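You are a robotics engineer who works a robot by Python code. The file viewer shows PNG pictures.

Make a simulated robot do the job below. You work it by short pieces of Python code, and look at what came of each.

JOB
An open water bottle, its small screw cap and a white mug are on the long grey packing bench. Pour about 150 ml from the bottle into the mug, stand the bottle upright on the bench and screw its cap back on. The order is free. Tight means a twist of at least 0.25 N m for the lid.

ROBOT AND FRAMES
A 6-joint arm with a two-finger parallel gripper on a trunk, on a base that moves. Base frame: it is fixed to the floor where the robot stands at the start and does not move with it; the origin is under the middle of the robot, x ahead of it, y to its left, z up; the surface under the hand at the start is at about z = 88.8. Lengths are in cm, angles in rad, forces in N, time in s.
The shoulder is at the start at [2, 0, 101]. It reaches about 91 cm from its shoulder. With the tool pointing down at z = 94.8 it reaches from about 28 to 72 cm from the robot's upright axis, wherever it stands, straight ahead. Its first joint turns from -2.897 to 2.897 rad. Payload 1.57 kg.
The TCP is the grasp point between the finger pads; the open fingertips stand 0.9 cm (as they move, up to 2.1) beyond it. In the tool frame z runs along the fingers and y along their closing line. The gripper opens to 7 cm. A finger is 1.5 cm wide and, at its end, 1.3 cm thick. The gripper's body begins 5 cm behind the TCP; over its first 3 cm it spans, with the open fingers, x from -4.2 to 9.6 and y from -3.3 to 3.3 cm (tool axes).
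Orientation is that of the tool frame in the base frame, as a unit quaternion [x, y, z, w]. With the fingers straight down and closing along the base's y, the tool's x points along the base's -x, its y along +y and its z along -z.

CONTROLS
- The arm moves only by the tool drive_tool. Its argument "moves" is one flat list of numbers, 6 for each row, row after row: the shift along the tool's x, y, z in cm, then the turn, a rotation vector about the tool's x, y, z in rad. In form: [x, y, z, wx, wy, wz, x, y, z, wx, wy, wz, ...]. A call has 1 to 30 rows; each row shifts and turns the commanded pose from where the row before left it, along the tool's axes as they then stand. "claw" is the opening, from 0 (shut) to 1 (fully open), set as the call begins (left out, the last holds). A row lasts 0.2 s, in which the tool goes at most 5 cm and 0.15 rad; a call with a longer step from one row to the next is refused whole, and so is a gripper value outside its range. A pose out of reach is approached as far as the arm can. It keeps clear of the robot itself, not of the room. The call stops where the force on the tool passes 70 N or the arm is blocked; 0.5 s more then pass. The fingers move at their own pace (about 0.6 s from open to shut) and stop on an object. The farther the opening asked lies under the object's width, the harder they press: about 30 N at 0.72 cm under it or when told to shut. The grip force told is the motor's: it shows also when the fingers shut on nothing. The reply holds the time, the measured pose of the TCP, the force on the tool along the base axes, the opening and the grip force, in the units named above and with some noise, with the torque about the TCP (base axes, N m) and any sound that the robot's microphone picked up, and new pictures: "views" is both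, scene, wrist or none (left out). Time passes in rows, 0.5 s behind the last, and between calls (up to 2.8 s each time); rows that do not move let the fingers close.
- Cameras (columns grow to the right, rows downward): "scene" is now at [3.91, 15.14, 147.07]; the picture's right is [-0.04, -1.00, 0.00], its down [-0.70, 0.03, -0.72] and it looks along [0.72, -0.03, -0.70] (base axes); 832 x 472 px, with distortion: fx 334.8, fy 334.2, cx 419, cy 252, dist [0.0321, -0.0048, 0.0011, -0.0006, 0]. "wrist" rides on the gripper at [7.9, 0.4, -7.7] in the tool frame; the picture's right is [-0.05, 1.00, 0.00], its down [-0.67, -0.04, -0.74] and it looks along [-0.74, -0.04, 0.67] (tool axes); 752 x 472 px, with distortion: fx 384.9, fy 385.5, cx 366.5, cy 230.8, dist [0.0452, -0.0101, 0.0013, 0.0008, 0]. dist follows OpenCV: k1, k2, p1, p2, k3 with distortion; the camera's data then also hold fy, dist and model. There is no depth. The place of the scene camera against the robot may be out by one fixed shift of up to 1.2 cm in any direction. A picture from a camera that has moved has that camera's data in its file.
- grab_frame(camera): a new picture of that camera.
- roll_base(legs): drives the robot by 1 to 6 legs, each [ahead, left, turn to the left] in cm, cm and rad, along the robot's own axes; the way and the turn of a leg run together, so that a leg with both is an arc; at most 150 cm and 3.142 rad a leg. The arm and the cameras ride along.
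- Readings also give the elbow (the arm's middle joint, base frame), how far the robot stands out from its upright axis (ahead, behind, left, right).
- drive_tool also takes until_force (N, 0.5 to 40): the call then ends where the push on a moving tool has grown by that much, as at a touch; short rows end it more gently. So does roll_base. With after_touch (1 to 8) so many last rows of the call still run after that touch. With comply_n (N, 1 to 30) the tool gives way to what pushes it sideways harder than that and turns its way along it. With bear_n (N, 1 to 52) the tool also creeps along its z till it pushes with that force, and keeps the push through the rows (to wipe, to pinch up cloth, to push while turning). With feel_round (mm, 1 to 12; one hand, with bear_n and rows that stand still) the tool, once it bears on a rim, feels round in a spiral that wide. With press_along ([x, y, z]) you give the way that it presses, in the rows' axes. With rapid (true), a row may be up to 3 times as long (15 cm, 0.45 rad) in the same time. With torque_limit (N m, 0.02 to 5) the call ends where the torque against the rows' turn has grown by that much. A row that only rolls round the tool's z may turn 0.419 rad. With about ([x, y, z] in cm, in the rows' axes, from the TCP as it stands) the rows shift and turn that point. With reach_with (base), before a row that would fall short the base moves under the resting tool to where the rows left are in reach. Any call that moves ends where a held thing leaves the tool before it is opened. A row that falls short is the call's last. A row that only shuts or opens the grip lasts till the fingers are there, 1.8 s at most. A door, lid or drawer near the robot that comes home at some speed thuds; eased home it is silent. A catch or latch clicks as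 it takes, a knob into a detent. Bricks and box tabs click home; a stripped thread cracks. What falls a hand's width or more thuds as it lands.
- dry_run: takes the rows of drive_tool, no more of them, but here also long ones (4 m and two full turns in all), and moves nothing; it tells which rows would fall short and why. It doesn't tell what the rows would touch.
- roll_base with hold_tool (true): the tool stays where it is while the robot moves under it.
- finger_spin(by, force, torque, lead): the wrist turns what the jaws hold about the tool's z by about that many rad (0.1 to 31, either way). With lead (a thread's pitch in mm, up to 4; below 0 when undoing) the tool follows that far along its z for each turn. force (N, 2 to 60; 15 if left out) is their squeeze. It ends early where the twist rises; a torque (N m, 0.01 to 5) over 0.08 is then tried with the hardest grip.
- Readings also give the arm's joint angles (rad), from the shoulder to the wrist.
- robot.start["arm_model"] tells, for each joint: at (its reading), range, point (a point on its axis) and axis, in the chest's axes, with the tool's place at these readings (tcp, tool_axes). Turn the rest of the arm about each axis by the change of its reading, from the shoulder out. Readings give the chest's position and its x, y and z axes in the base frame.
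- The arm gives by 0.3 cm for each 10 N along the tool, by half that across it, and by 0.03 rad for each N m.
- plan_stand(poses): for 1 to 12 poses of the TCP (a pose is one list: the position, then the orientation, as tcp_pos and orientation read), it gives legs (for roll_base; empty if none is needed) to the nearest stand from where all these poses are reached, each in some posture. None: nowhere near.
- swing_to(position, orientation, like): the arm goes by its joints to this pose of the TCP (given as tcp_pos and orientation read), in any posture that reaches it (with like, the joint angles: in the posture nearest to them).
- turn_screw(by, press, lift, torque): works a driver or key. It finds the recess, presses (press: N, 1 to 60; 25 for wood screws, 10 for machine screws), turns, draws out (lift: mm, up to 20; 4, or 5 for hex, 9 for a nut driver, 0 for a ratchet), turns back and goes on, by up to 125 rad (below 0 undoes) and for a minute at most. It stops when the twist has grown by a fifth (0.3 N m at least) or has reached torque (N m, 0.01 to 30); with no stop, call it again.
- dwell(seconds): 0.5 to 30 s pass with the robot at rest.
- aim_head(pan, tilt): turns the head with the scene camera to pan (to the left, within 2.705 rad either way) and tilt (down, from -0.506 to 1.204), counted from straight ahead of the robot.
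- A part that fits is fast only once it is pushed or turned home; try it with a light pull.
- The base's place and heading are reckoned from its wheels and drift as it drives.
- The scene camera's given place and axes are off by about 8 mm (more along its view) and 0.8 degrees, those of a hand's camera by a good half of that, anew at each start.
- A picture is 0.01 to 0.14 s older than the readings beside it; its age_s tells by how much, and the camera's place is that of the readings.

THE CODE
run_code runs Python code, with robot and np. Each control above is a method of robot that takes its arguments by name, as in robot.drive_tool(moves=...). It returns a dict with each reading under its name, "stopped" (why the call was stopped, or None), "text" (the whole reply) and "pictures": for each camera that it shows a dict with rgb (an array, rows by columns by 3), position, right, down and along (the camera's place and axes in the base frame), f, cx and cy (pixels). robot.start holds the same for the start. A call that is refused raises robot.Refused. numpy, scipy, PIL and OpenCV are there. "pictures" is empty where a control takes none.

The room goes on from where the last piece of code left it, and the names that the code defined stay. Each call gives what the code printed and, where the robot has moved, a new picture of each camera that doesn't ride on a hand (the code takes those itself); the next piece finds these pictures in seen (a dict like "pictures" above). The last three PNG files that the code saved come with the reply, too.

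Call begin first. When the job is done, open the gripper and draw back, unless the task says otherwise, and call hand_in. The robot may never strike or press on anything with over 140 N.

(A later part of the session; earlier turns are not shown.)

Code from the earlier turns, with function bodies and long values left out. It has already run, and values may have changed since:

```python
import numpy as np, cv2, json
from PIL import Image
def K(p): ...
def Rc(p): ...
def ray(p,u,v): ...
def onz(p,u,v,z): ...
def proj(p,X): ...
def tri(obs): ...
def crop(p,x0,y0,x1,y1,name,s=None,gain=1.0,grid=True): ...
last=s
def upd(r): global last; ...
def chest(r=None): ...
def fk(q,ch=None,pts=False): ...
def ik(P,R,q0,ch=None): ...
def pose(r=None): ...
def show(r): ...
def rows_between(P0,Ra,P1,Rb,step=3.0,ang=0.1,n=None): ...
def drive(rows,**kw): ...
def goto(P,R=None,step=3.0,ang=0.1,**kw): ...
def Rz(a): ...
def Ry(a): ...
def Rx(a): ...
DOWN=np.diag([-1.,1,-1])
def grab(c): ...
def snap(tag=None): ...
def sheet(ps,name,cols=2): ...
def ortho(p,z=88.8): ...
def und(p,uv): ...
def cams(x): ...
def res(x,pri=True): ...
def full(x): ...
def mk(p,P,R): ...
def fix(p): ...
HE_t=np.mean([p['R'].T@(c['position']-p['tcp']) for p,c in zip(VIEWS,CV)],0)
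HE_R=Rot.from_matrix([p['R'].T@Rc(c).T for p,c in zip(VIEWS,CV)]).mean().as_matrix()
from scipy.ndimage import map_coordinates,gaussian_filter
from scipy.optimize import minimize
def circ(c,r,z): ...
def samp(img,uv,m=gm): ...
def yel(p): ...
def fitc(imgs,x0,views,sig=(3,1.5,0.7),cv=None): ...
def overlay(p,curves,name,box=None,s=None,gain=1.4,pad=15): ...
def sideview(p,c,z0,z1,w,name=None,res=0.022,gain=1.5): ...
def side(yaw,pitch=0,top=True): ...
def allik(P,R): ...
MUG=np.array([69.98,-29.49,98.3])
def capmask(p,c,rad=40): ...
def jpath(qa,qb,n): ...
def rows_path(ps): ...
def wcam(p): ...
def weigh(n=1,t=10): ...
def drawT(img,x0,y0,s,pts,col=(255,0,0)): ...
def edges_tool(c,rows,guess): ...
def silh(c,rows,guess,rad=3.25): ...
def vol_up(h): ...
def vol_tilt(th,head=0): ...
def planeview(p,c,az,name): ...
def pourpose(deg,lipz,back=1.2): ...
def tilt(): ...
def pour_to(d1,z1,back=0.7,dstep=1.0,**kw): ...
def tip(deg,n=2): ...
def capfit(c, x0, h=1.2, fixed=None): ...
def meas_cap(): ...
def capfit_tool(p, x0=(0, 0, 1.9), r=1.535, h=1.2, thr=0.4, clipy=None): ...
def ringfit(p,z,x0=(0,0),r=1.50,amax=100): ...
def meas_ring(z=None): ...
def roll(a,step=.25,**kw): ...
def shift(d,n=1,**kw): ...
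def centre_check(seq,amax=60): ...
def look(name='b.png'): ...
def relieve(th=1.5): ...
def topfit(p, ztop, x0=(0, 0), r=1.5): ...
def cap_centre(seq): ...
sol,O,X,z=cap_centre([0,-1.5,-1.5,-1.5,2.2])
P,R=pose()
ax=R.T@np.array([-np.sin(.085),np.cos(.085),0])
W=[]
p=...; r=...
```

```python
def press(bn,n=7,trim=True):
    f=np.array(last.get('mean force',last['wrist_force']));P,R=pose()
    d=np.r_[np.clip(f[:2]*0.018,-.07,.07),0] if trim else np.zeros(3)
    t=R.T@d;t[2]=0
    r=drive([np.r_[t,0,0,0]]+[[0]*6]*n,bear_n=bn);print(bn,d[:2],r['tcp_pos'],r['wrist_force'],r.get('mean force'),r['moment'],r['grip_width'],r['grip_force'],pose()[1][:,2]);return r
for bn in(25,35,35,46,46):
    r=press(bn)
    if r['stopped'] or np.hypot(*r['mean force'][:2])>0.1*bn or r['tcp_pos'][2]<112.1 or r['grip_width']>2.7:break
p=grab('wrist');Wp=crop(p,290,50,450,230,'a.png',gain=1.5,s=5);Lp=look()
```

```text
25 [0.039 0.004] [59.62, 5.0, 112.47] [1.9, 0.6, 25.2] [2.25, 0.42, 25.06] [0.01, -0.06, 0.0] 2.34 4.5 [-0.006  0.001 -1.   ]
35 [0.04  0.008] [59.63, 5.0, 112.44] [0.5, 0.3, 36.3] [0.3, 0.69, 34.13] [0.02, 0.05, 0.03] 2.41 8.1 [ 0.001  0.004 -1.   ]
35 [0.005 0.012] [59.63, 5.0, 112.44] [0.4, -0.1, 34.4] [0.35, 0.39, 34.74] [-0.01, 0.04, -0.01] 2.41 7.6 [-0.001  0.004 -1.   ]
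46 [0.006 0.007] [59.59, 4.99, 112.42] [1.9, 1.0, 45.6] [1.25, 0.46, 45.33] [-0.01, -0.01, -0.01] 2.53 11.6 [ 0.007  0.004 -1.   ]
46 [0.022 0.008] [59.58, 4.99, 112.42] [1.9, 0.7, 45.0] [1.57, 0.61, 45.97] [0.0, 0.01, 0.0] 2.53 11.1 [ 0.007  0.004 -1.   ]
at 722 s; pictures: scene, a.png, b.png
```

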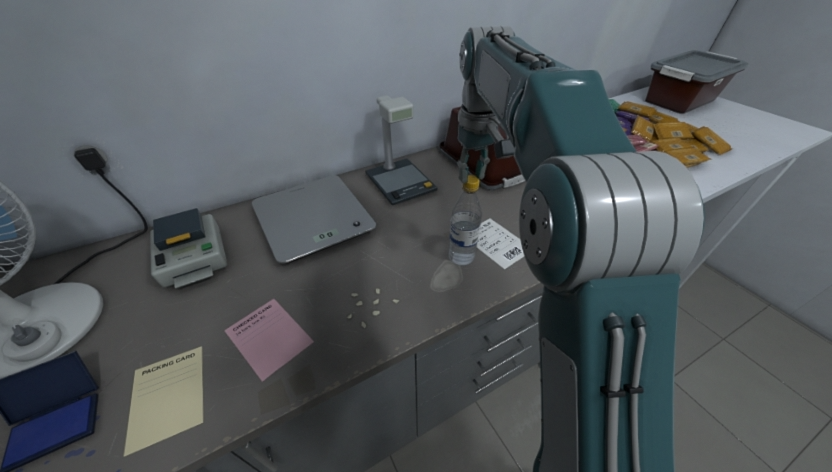

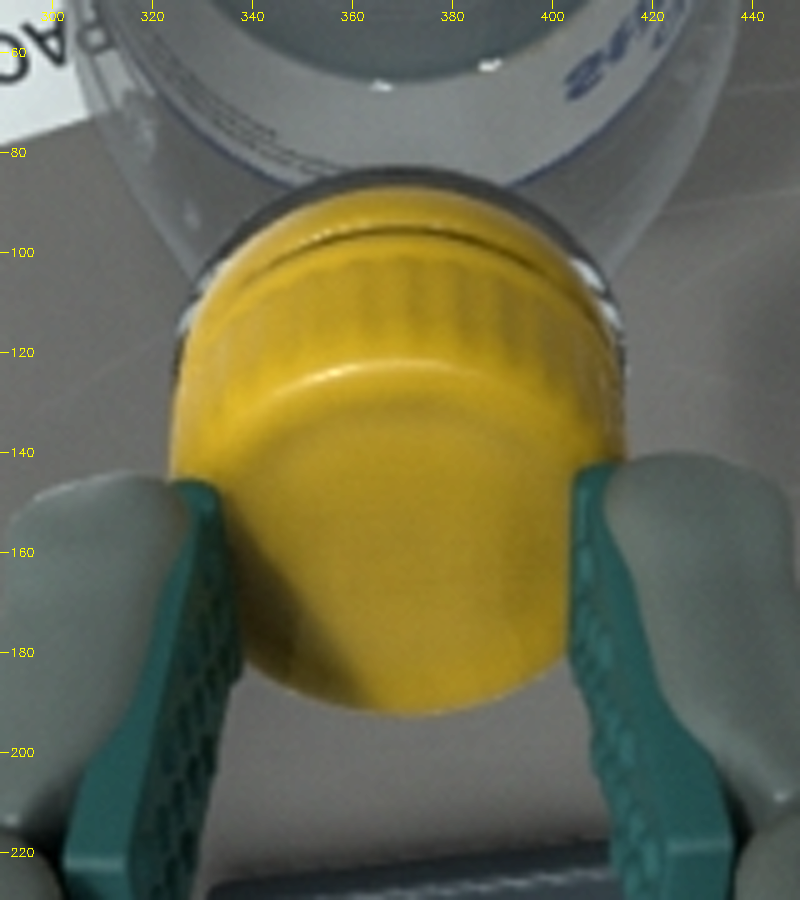

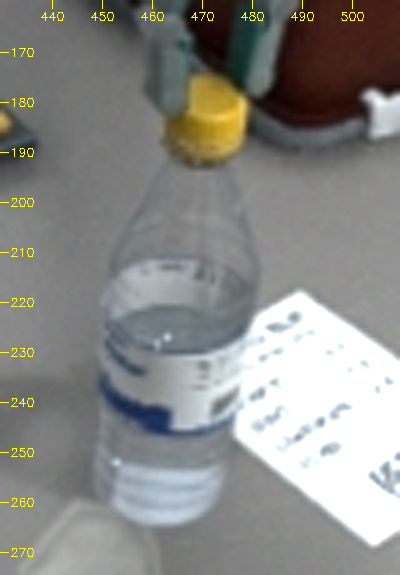

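```python
TW=[grab('wrist')];LL=[look()]
def twist(a,n=3,**kw):
    r=drive([[0,0,0,0,0,a/n]]*n,torque_limit=0.45,**kw);print(r['joint angles'][6],r['tcp_pos'],r['wrist_force'],r['moment'],r['grip_width'],r['grip_force'],r.get('sound'));TW.append(grab('wrist'));return r
for k in range(3):
    r=twist(0.06)
    if r['stopped'] or np.hypot(*r['wrist_force'][:2])>4.5 or r['tcp_pos'][2]<112.15 or r['grip_width']>2.8 or r['moment'][2]>.42:break
LL.append(look());sheet(LL,'b.png')
sheet([crop(p,300,50,440,200,'a.png',gain=1.5,s=5) for p in TW],'a.png')
print(r['text'])
```

```text
-0.258 [59.59, 5.0, 112.42] [1.4, 0.1, 45.0] [-0.05, 0.01, 0.4] 2.53 11.0 None
-0.197 [59.59, 4.99, 112.42] [1.0, 0.4, 46.6] [-0.07, -0.03, 0.39] 2.53 10.8 None
-0.133 [59.56, 5.0, 112.34] [1.8, -0.8, 45.6] [-0.09, -0.01, 0.4] 2.53 11.7 None
time_s: 724.5
tcp_pos: [59.56, 5.0, 112.34]
orientation: [-0.109, 0.994, -0.002, 0.003]
wrist_force: [1.8, -0.8, 45.6]
moment: [-0.09, -0.01, 0.4]
grip_width: 2.53
grip_force: 11.7
joint angles: [-0.086, 0.538, 0.0, 1.1, -0.003, 1.497, -0.133]
elbow: [23.75, 2.01, 130.01]
joints allow a turn about the tool's z of: [3.142, -2.793]
robot x, y, heading: [0.12, -0.11, -0.0]
stands out: [64.0, 37.0, 32.6, 32.6]
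chest position: [-0.07, 0.01, 100.88]
chest axes: [[1.0, 0.0, 0.001], [0.0, 1.0, -0.0005], [-0.001, 0.0005, 1.0]]
head pan, tilt: [-0.002, 0.799]
at 724 s; pictures: scene, b.png, a.png
```

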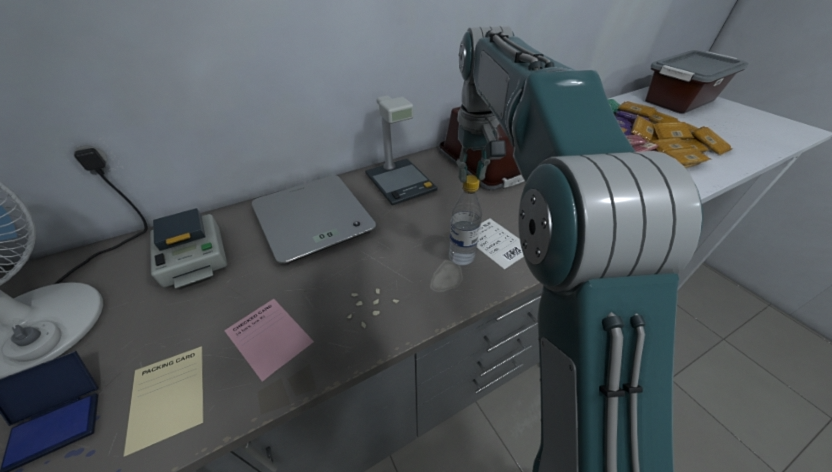

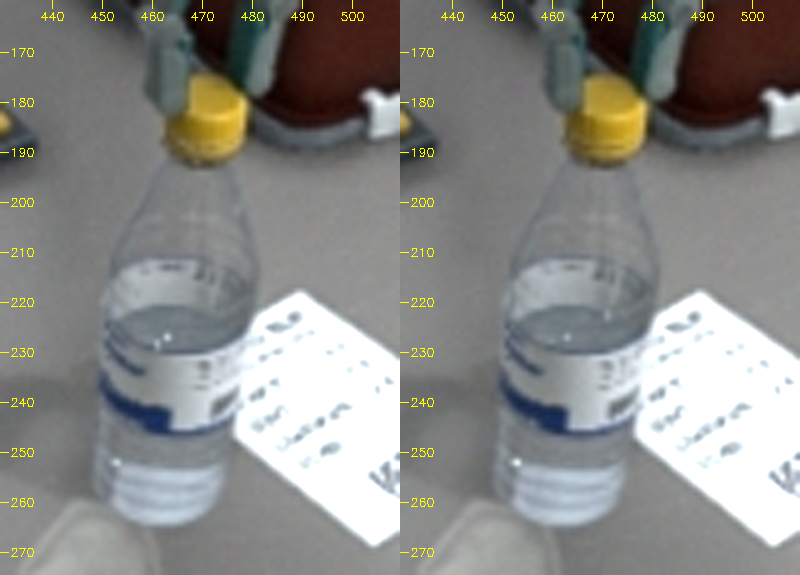

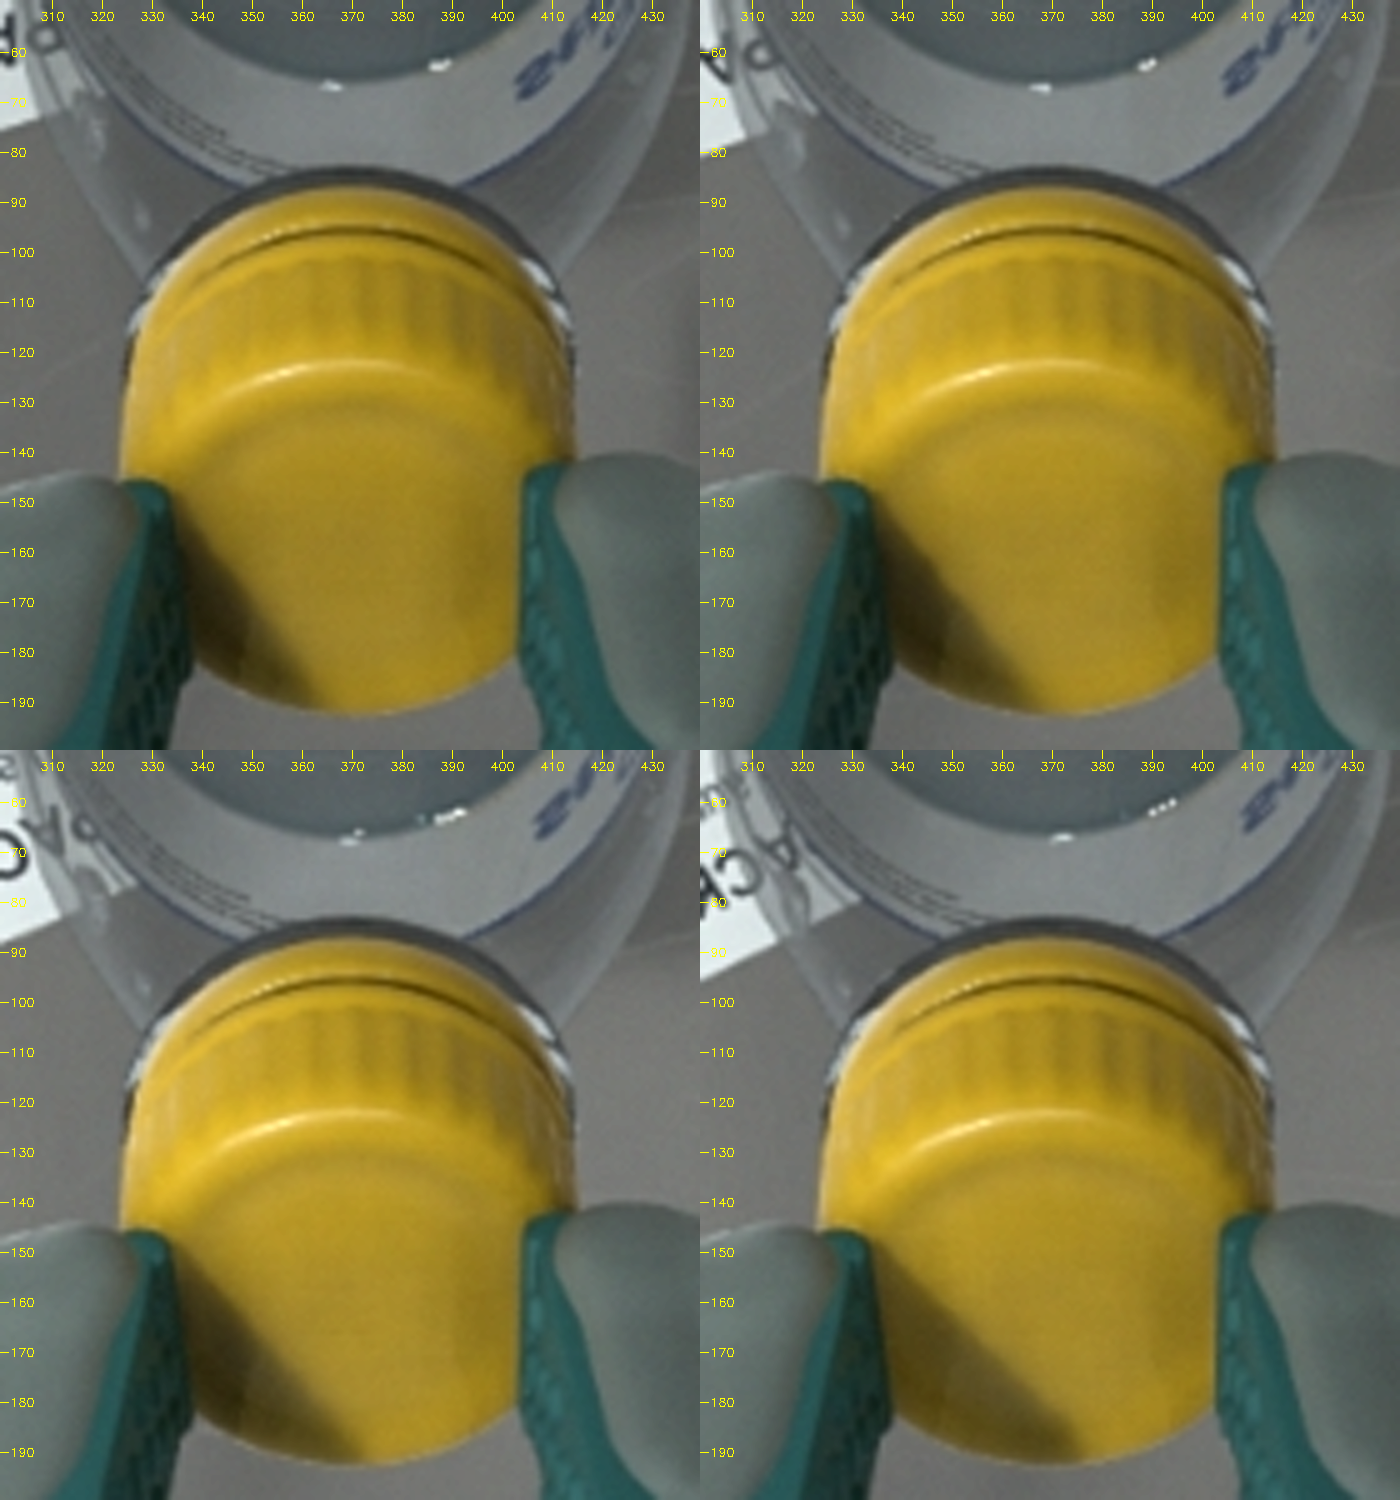

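```python
def unwrap(p,r,z0,z1,a0,a1,nz=30):
    c=mk(p,HE_t,HE_R);th=np.arange(a0,a1,.004);z=np.linspace(z0,z1,nz);T,Z=np.meshgrid(th,z)
    uv=proj(c,np.c_[.0+r*np.cos(T.ravel()),.04+r*np.sin(T.ravel()),Z.ravel()])
    g=p['rgb'].astype(float)[...,:2].mean(2);return map_coordinates(g,[uv[:,1],uv[:,0]],order=3).reshape(T.shape)
def xshift(a,b,m=40,hp=25):
    a=a-gaussian_filter(a,(0,hp));b=b-gaussian_filter(b,(0,hp));n=a.shape[1]
    sc=[np.corrcoef(a[:,m:n-m].ravel(),b[:,m+k:n-m+k].ravel())[0,1] for k in range(-m,m+1)];k=int(np.argmax(sc));return round((k-m)*.004,3),round(max(sc),2)
def track(ps):
    lab=[np.hstack([unwrap(p,3.2,13.0,15.5,1.75,2.65),unwrap(p,3.2,13.0,15.5,-2.65,-1.75)]) for p in ps];rib=[unwrap(p,1.55,2.55,3.05,-.6,.6,8) for p in ps]
    for i in range(1,len(ps)): print('label',xshift(lab[i-1],lab[i],30),'ribs',xshift(rib[i-1],rib[i],20))
    Image.fromarray(cv2.resize(np.clip(np.vstack(lab)*2,0,255).astype(np.uint8),None,fx=3,fy=3)).save('a.png')
track(TW)
```

```text
label (-0.028, np.float64(0.87)) ribs (0.0, np.float64(0.92))
label (-0.048, np.float64(0.75)) ribs (0.004, np.float64(0.93))
label (-0.036, np.float64(0.78)) ribs (-0.02, np.float64(0.92))
at 724 s; pictures: a.png
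```

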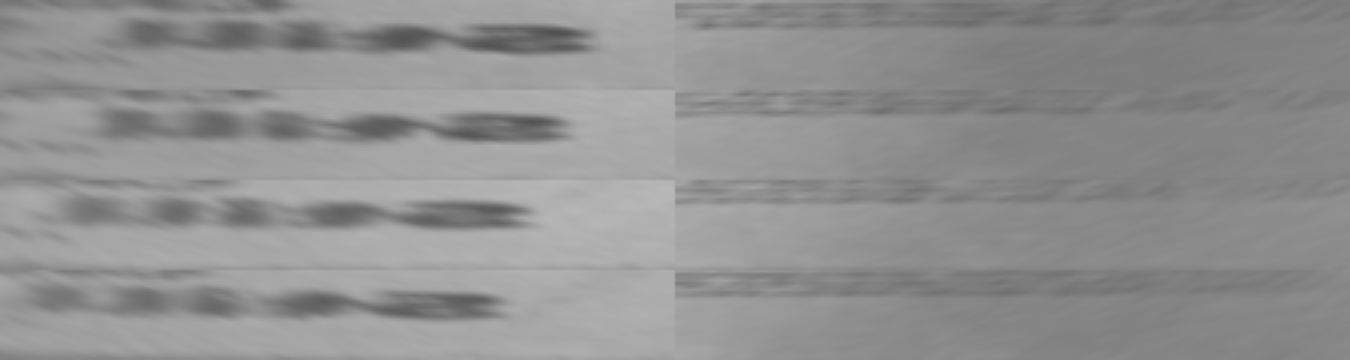

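```python
last['mean force']=[1.4,0,45.6]
r=press(50,5)
TW=[grab('wrist')]
for k in range(5):
    r=twist(0.06)
    if r['stopped'] or np.hypot(*r['wrist_force'][:2])>4.5 or r['tcp_pos'][2]<112.1 or r['grip_width']>2.8 or r['moment'][2]>.55:break
track(TW)
crop(TW[-1],290,50,450,230,'c.png',gain=1.5,s=5);LL.append(look());sheet(LL,'b.png',cols=3)
```

```text
50 [0.025 0.   ] [59.57, 5.0, 112.34] [1.7, -1.3, 48.9] [0.88, -0.66, 49.56] [-0.11, -0.01, 0.18] 2.53 12.4 [ 0.006 -0.003 -1.   ]
-0.077 [59.59, 5.0, 112.33] [-0.7, -0.7, 50.5] [-0.14, 0.03, 0.4] 2.53 12.5 None
-0.016 [59.57, 4.98, 112.33] [-1.2, -1.4, 51.2] [-0.09, 0.1, 0.46] 2.53 12.6 None
0.049 [59.53, 4.97, 112.33] [0.8, -1.8, 50.4] [-0.09, 0.03, 0.41] 2.53 13.2 None
0.099 [59.54, 4.97, 112.32] [-0.3, -0.9, 51.4] [-0.08, 0.07, 0.46] 2.53 12.9 None
0.168 [59.53, 4.99, 112.32] [-0.9, -1.2, 51.2] [-0.09, 0.1, 0.5] 2.53 13.1 None
label (-0.036, np.float64(0.74)) ribs (0.0, np.float64(0.96))
label (-0.036, np.float64(0.66)) ribs (0.0, np.float64(0.95))
label (-0.048, np.float64(0.63)) ribs (0.0, np.float64(0.95))
label (-0.008, np.float64(0.82)) ribs (-0.004, np.float64(0.96))
label (0.0, np.float64(0.85)) ribs (-0.004, np.float64(0.96))
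at 730 s; pictures: scene, a.png, c.png, b.png
```

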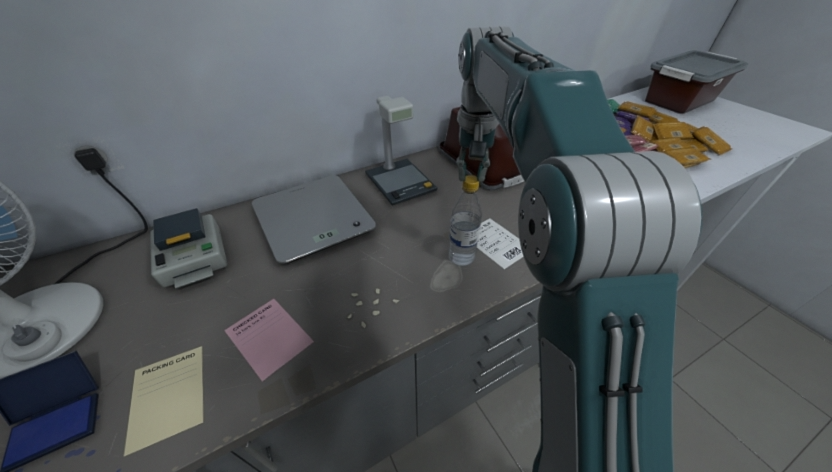

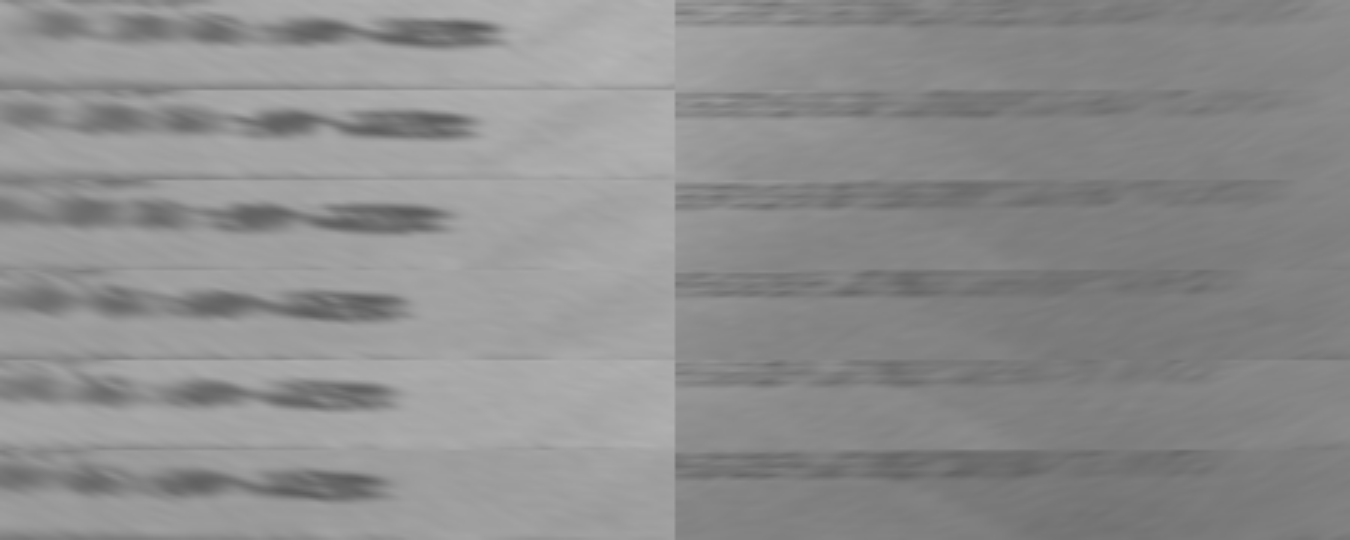

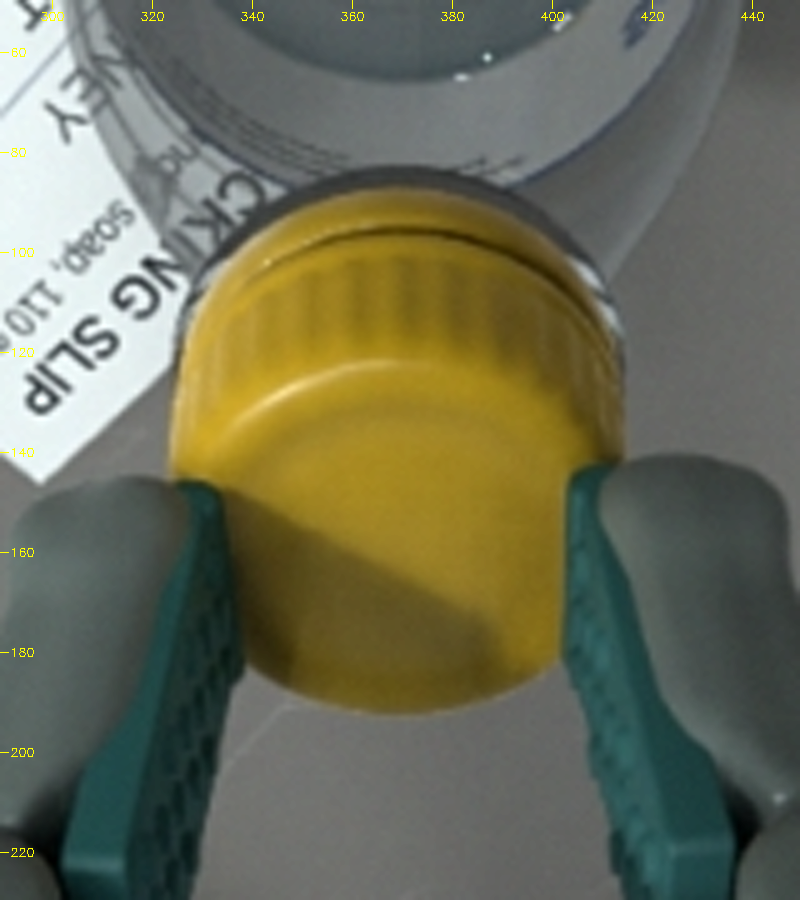

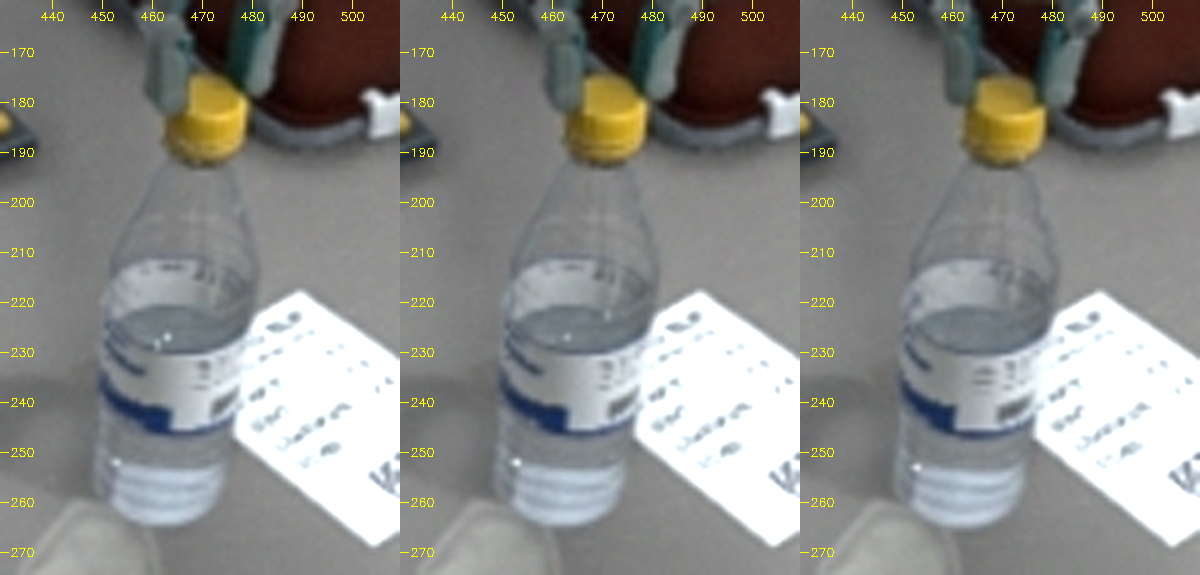

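```python
def twist(a,n=3,lim=0.9):
    r=drive([[0,0,0,0,0,a/n]]*n,torque_limit=lim);print(r['joint angles'][6],r['tcp_pos'],r['wrist_force'],r['moment'],r['grip_width'],r['grip_force'],[l for l in r['text'].split('\n') if 'sound' in l or 'heard' in l]);TW.append(grab('wrist'));return r
def bad(r): return r['stopped'] or np.hypot(*r['wrist_force'][:2])>4.5 or r['tcp_pos'][2]<112.1 or r['grip_width']>2.8 or r['wrist_force'][2]>58
TW=[grab('wrist')];TW0=TW[0]
for k in range(11):
    r=twist(-0.1)
    if bad(r):break
track(TW);_=look()
```

```text
0.099 [59.55, 4.97, 112.32] [1.1, -0.9, 51.7] [-0.02, 0.08, -0.53] 2.53 12.9 []
-0.002 [59.57, 4.98, 112.32] [0.6, 0.0, 50.8] [0.06, 0.03, -0.5] 2.53 12.9 []
-0.099 [59.56, 5.0, 112.32] [0.6, -0.5, 50.9] [0.05, 0.09, -0.51] 2.58 13.0 []
-0.204 [59.53, 5.0, 112.32] [-0.7, 1.5, 49.4] [-0.03, 0.08, -0.49] 2.58 12.1 []
-0.304 [59.57, 4.99, 112.32] [0.2, -0.9, 51.7] [-0.03, 0.06, -0.47] 2.58 13.1 []
-0.4 [59.57, 5.01, 112.31] [-0.1, -0.9, 50.2] [-0.05, 0.05, -0.52] 2.62 13.6 []
-0.496 [59.57, 5.01, 112.31] [-0.8, -0.1, 51.8] [-0.07, 0.03, -0.5] 2.62 13.1 []
-0.604 [59.56, 4.97, 112.32] [-1.0, 0.1, 49.4] [-0.06, 0.01, -0.43] 2.58 12.7 []
-0.7 [59.54, 5.0, 112.32] [1.1, -0.6, 48.5] [-0.03, -0.06, -0.47] 2.58 12.3 []
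-0.806 [59.55, 4.96, 112.31] [-1.2, -0.4, 49.4] [-0.02, 0.01, -0.5] 2.58 12.7 []
-0.904 [59.53, 4.96, 112.31] [0.3, 1.0, 49.0] [-0.02, 0.04, -0.51] 2.6 13.2 []
label (0.016, np.float64(0.63)) ribs (0.012, np.float64(0.95))
label (0.004, np.float64(0.8)) ribs (0.008, np.float64(0.94))
label (0.0, np.float64(0.8)) ribs (0.004, np.float64(0.93))
label (-0.016, np.float64(0.54)) ribs (-0.012, np.float64(0.94))
label (0.028, np.float64(0.58)) ribs (0.016, np.float64(0.91))
label (-0.012, np.float64(0.55)) ribs (-0.008, np.float64(0.89))
label (0.004, np.float64(0.77)) ribs (0.004, np.float64(0.86))
label (0.008, np.float64(0.62)) ribs (0.012, np.float64(0.8))
label (0.0, np.float64(0.72)) ribs (0.004, np.float64(0.77))
label (0.004, np.float64(0.66)) ribs (0.02, np.float64(0.69))
label (0.004, np.float64(0.76)) ribs (0.004, np.float64(0.25))
at 740 s; pictures: scene, a.png, b.png
```

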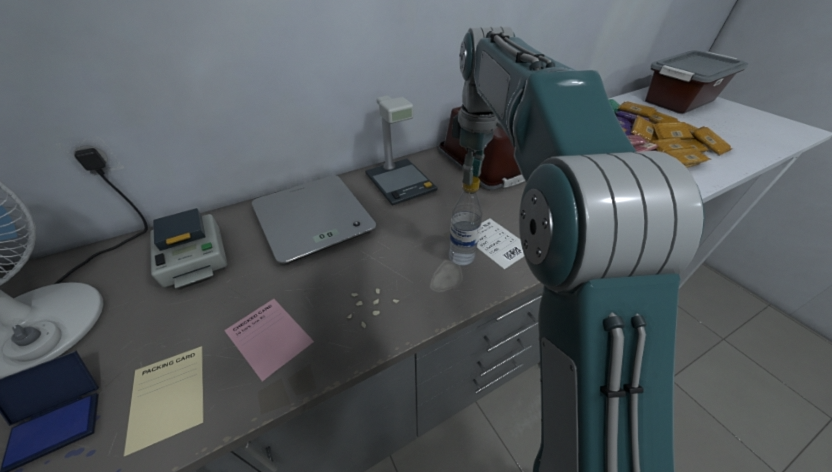

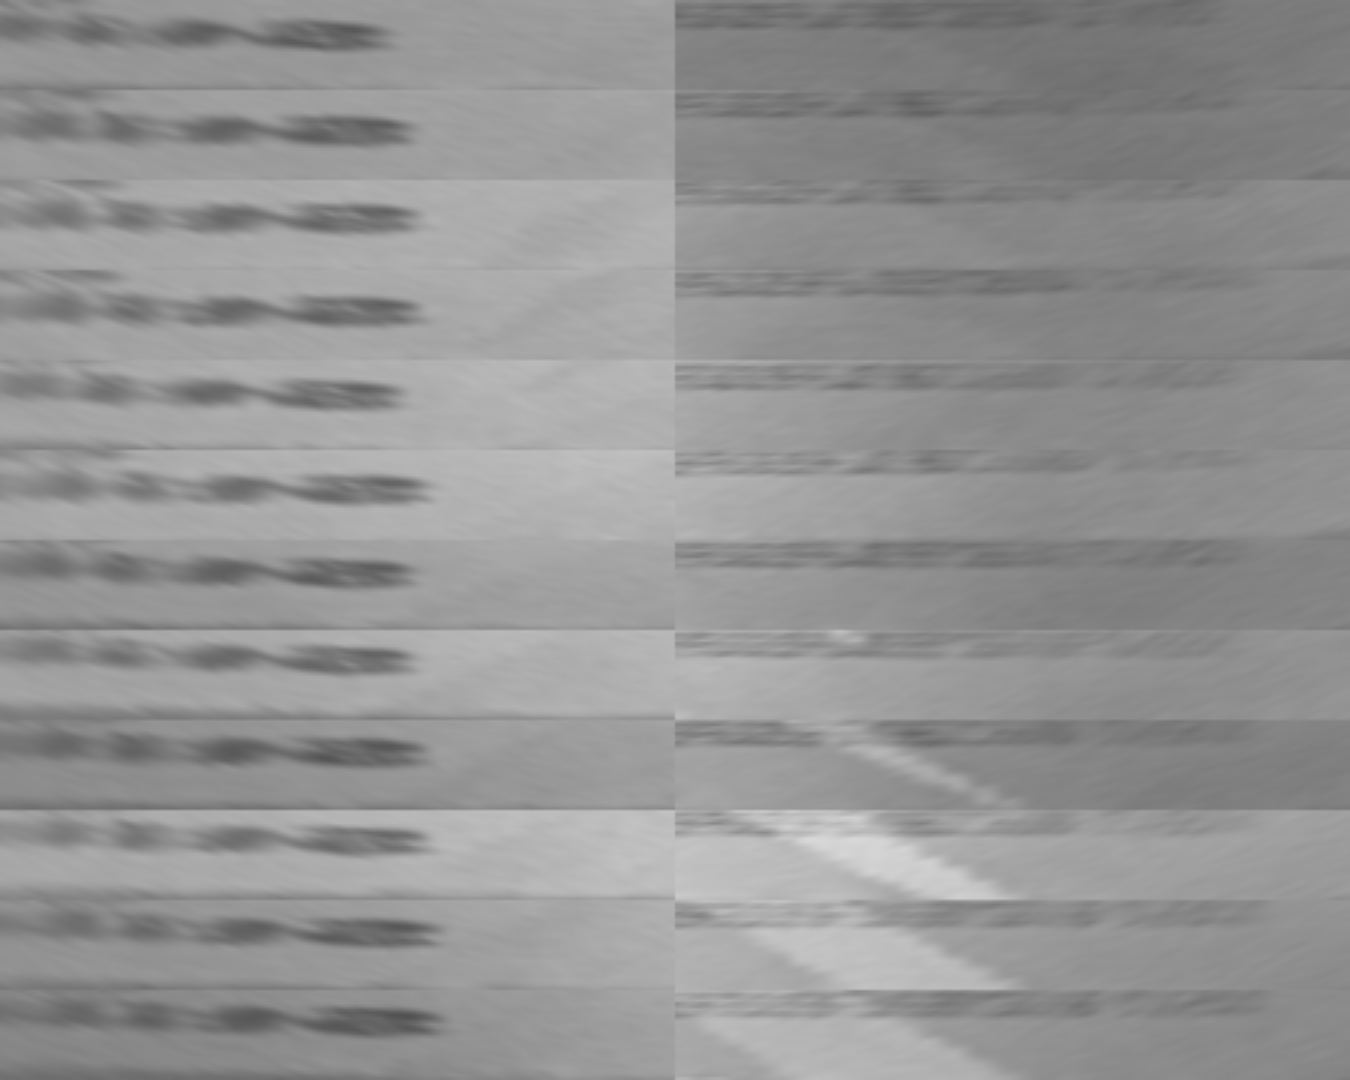

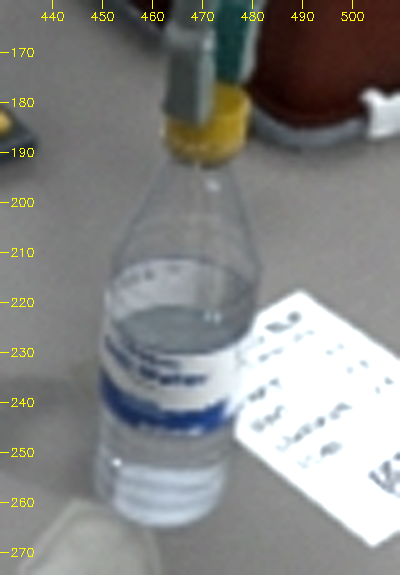

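```python
TW=[grab('wrist')]
for k in range(6):
    r=twist(0.1,n=4,lim=1.1)
    if bad(r):break
track(TW);_=look()
```

```text
-0.838 [59.56, 4.98, 112.31] [-0.1, 0.0, 49.6] [0.0, 0.05, 0.48] 2.6 12.7 []
-0.738 [59.55, 5.02, 112.3] [-0.7, -0.4, 49.9] [-0.07, 0.0, 0.5] 2.6 13.4 []
-0.635 [59.57, 5.05, 112.3] [-0.9, -0.5, 49.9] [-0.09, 0.02, 0.41] 2.6 13.4 []
-0.534 [59.52, 5.0, 112.3] [0.0, -0.6, 50.0] [-0.06, 0.01, 0.47] 2.6 13.1 []
-0.436 [59.58, 5.0, 112.29] [-0.9, 1.3, 49.0] [-0.04, 0.06, 0.51] 2.6 13.2 []
-0.335 [59.58, 5.02, 112.29] [-0.8, -0.8, 49.4] [-0.02, 0.01, 0.52] 2.64 13.4 []
label (-0.008, np.float64(0.71)) ribs (-0.004, np.float64(0.23))
label (-0.008, np.float64(0.69)) ribs (-0.016, np.float64(0.48))
label (-0.012, np.float64(0.67)) ribs (-0.012, np.float64(0.66))
label (0.0, np.float64(0.59)) ribs (-0.004, np.float64(0.78))
label (-0.004, np.float64(0.82)) ribs (-0.004, np.float64(0.85))
label (0.0, np.float64(0.83)) ribs (-0.012, np.float64(0.85))
at 746 s; pictures: scene, a.png, b.png
```

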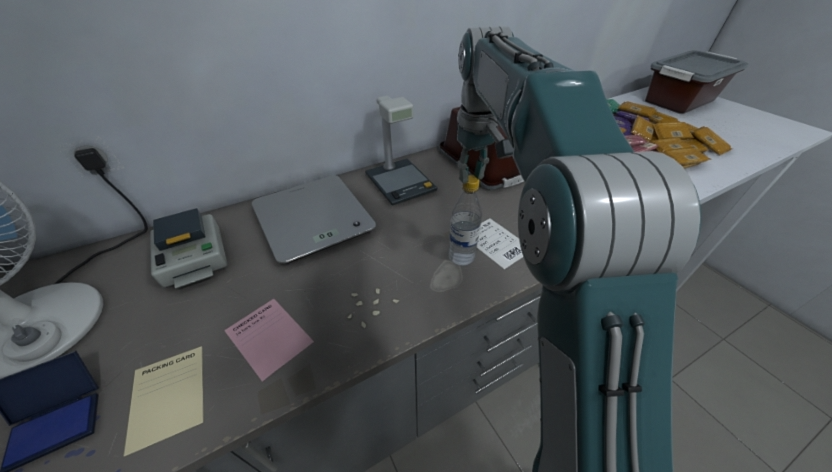

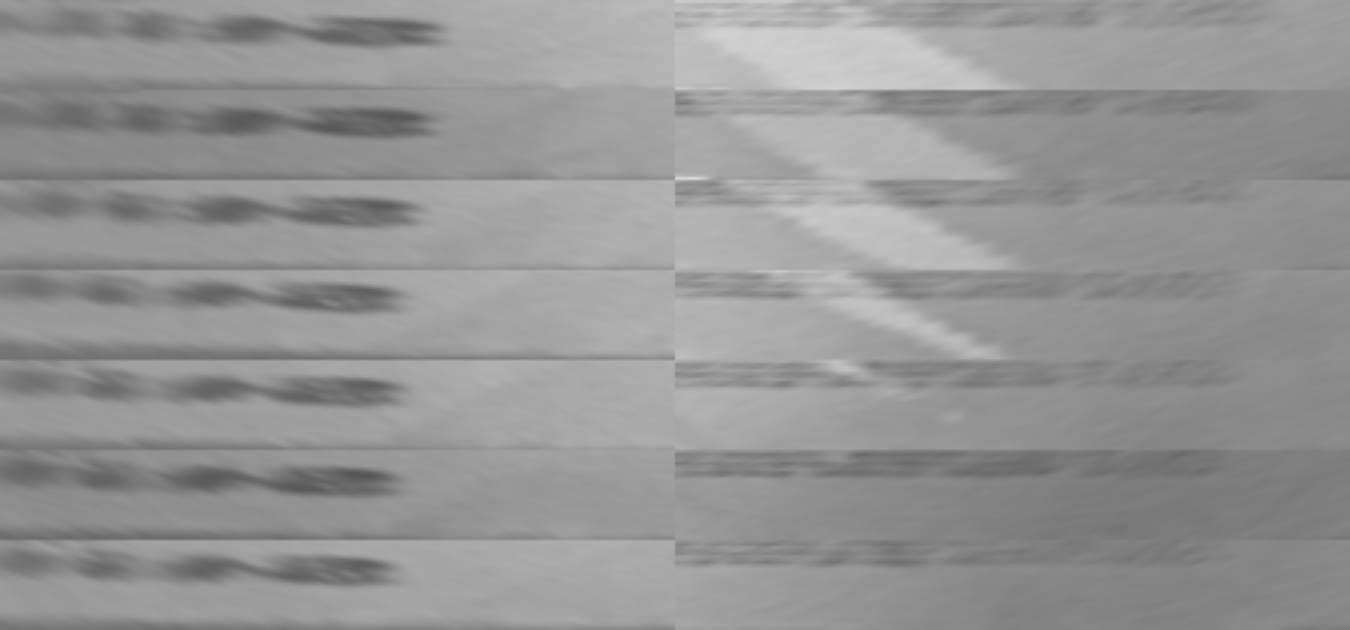

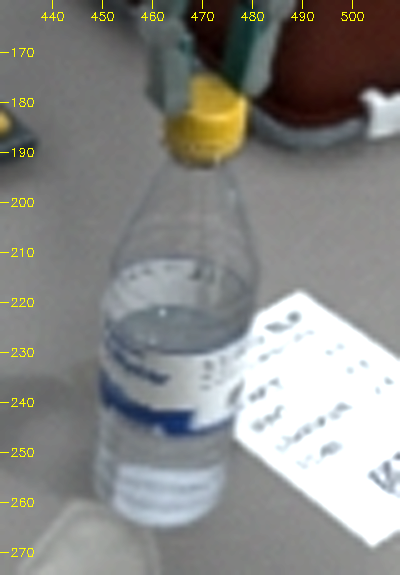

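```python
for k in range(14):
    f=np.array(upd(robot.dwell(seconds=.8))['mean force']);print(f,last['tcp_pos'],last['moment'])
    if f[2]<0.8:break
    P,R=pose();d=np.r_[np.clip(f[:2]*0.012,-.04,.04),0]+np.array([-.018,0,0]);t=R.T@d;t[2]=-.22
    drive([np.r_[t/2,0,0,0]]*2+[[0]*6])
r=shift([0,0,0.6],3);r=shift([0,0,4],4);r=drive([[0]*6]*3,claw=1.0)
r=goto([46,-2,116],Rz(0.3)@Ry(-0.1)@DOWN,step=2);show(r)
cb=wcam(snap());Image.fromarray(cb['rgb']).save('a.png')
```

```text
[-0.08 -1.21 49.2 ] [59.57, 5.01, 112.29] [-0.08, -0.02, 0.31]
[ 0.54 -1.06 45.82] [59.55, 5.01, 112.3] [-0.07, 0.0, 0.18]
[ 1.21 -0.91 41.83] [59.54, 5.0, 112.32] [-0.1, -0.04, 0.15]
[-0.01 -0.89 38.41] [59.57, 5.01, 112.33] [-0.06, 0.0, 0.08]
[-0.2  -1.38 34.87] [59.57, 5.01, 112.34] [-0.04, -0.03, 0.07]
[-0.12 -0.9  30.73] [59.58, 5.0, 112.35] [-0.02, -0.02, 0.02]
[-0.81  0.17 26.44] [59.6, 4.97, 112.34] [0.02, 0.04, -0.01]
[ 0.43 -0.1  23.03] [59.57, 4.98, 112.34] [-0.01, -0.04, 0.0]
[ 0.41 -0.25 19.82] [59.57, 4.98, 112.36] [0.02, 0.01, -0.01]
[ 0.91 -0.21 15.85] [59.57, 4.97, 112.37] [0.03, -0.01, -0.01]
[-0.03  0.06 12.34] [59.59, 4.96, 112.39] [0.02, -0.03, 0.0]
STOPPED stopped in row 3: the held thing left the tool; the commanded pose is now the measured one
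[ 0.27 -0.54  0.99] [59.74, 4.89, 112.55] [-0.03, -0.02, 0.03]
[-0.13  0.01  0.17] [59.51, 5.06, 112.73] [-0.05, 0.0, 0.02]
{'time_s': 771.6, 'tcp_pos': [45.97, -2.11, 115.97], 'orientation': [-0.149, 0.988, 0.012, 0.046], 'wrist_force': [-0.1, -0.1, 1.0], 'moment': [0.04, 0.0, 0.03], 'grip_width': 6.99, 'grip_force': 0.0, 'joint angles': [0.066, 0.072, 0.0, 1.653, 0.044, 1.332, -0.375], 'stopped': None}
at 772 s; pictures: scene, a.png
```

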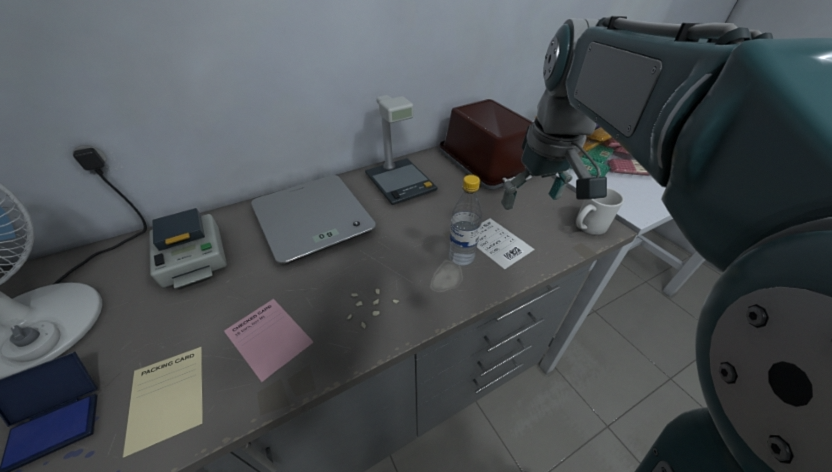

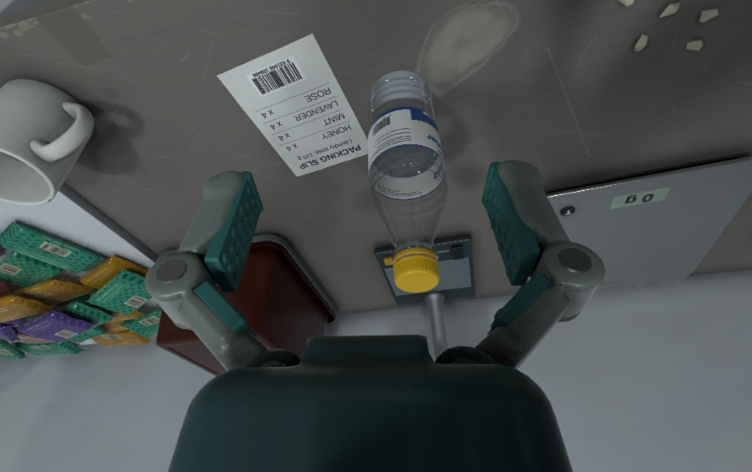

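```python
Rm=Rz(-0.1)@Ry(0.15)@DOWN;Pm=np.array([60,-28,111.])
print(ik(Pm,Rm,last['joint angles']))
r=goto([48,-22,117],Rz(0)@DOWN,step=2)
r=goto(Pm,Rm,step=1.5);show(r)
cm=wcam(snap());Image.fromarray(cm['rgb']).save('a.png')
overlay(cm,[circ(MUG,3.8,98.3)[::2],circ(MUG,3.5,93.6)[::2]],'b.png',gain=1.3)
Image.fromarray(sideview(cb,[59.62,5.0],86,112,4.5)).save('c.png')
```

```text
(array([ 0.433,  1.057,  0.   ,  0.21 , -0.055,  2.005, -0.353]), np.float64(0.6098974977289201))
{'time_s': 777.9, 'tcp_pos': [59.52, -27.69, 110.92], 'orientation': [0.047, 0.996, 0.005, -0.074], 'wrist_force': [0.4, 0.2, 0.1], 'moment': [0.0, 0.0, 0.02], 'grip_width': 6.99, 'grip_force': 0.0, 'joint angles': [0.436, 1.028, 0.0, 0.257, -0.051, 1.993, -0.36], 'stopped': None}
at 778 s; pictures: scene, a.png, b.png, c.png
```

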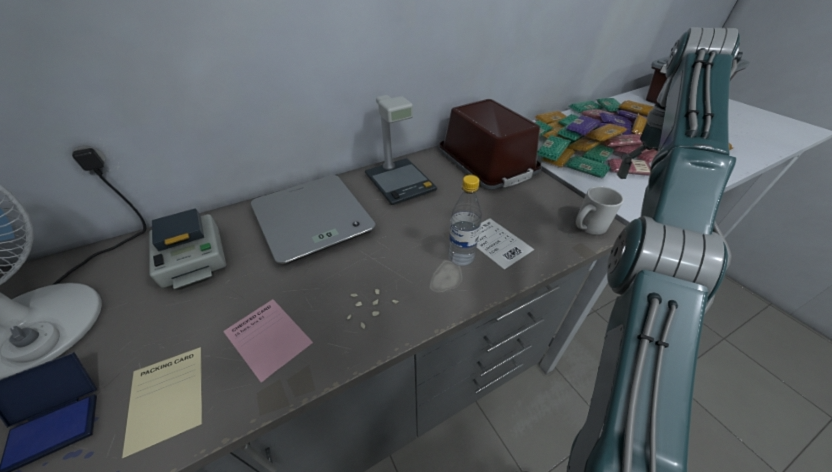

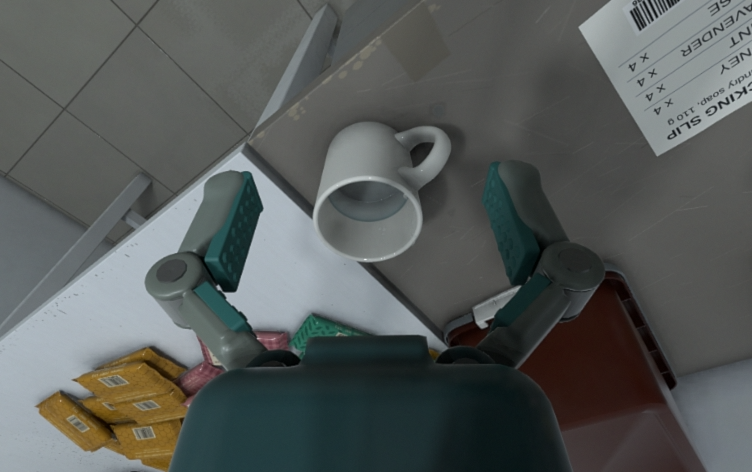

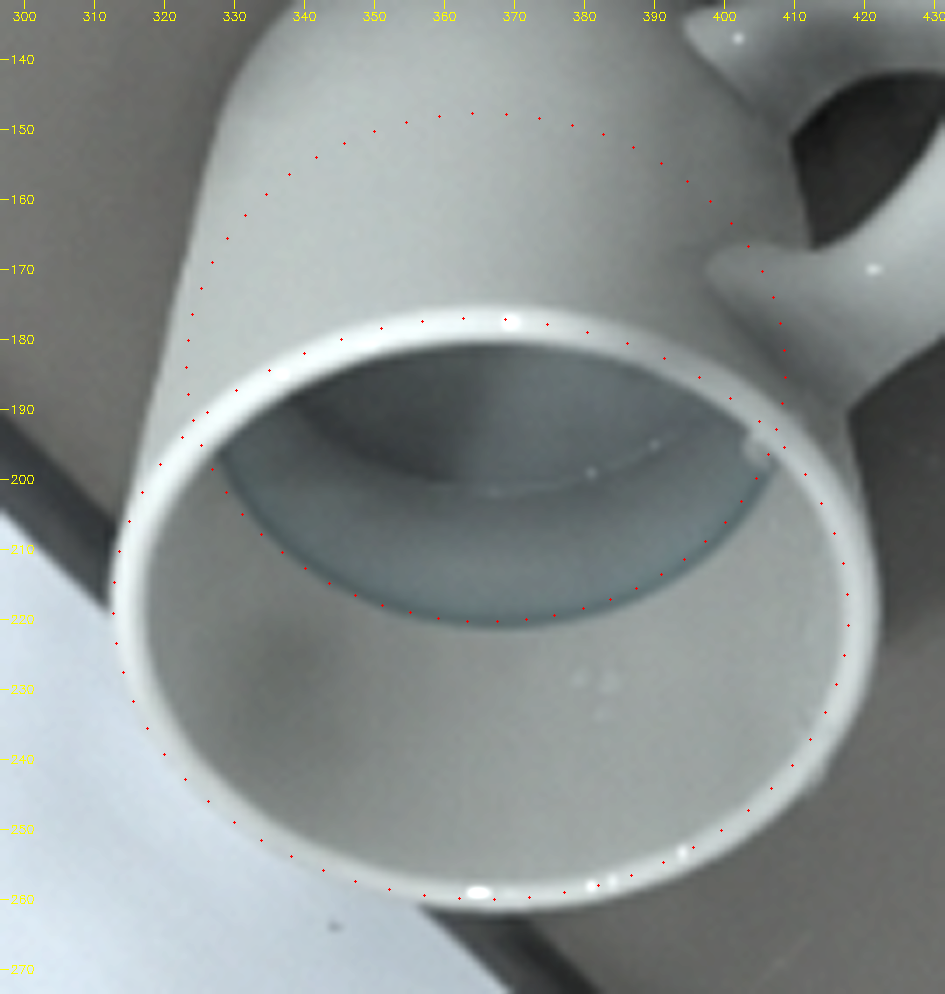

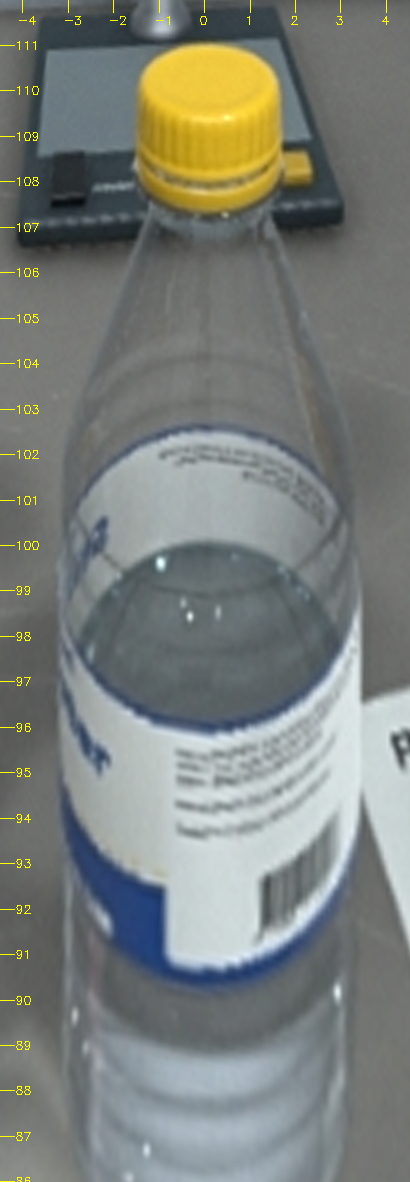

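```python
r=goto([48,-22,119],DOWN,step=2)
r=goto([36,-10,125],DOWN,step=2.5,claw=1.0);show(r)
Image.fromarray(grab('wrist')['rgb']).save('a.png')
```

```text
{'time_s': 783.5, 'tcp_pos': [36.05, -10.2, 125.1], 'orientation': [-0.002, 1.0, -0.002, -0.002], 'wrist_force': [-0.4, 0.8, 0.2], 'moment': [0.02, 0.0, 0.03], 'grip_width': 6.99, 'grip_force': 0.1, 'joint angles': [0.293, -0.099, 0.0, 1.581, -0.003, 1.662, -0.297], 'stopped': None}
at 783 s; pictures: scene, a.png
```

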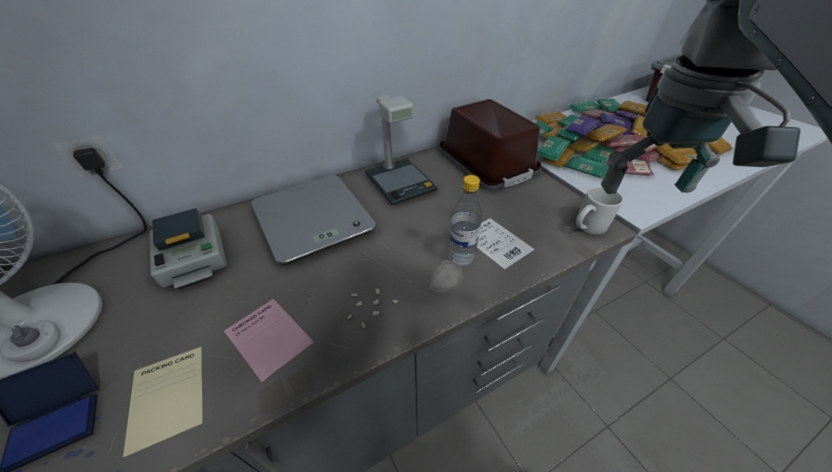

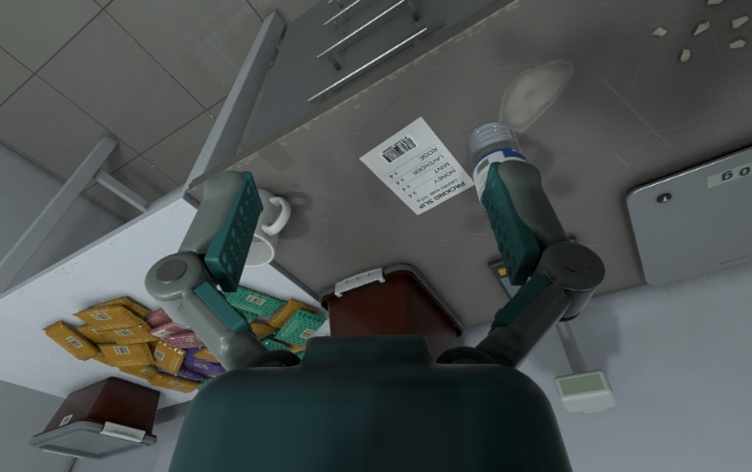

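Request:
hand_in()

```text
Handed in.
```

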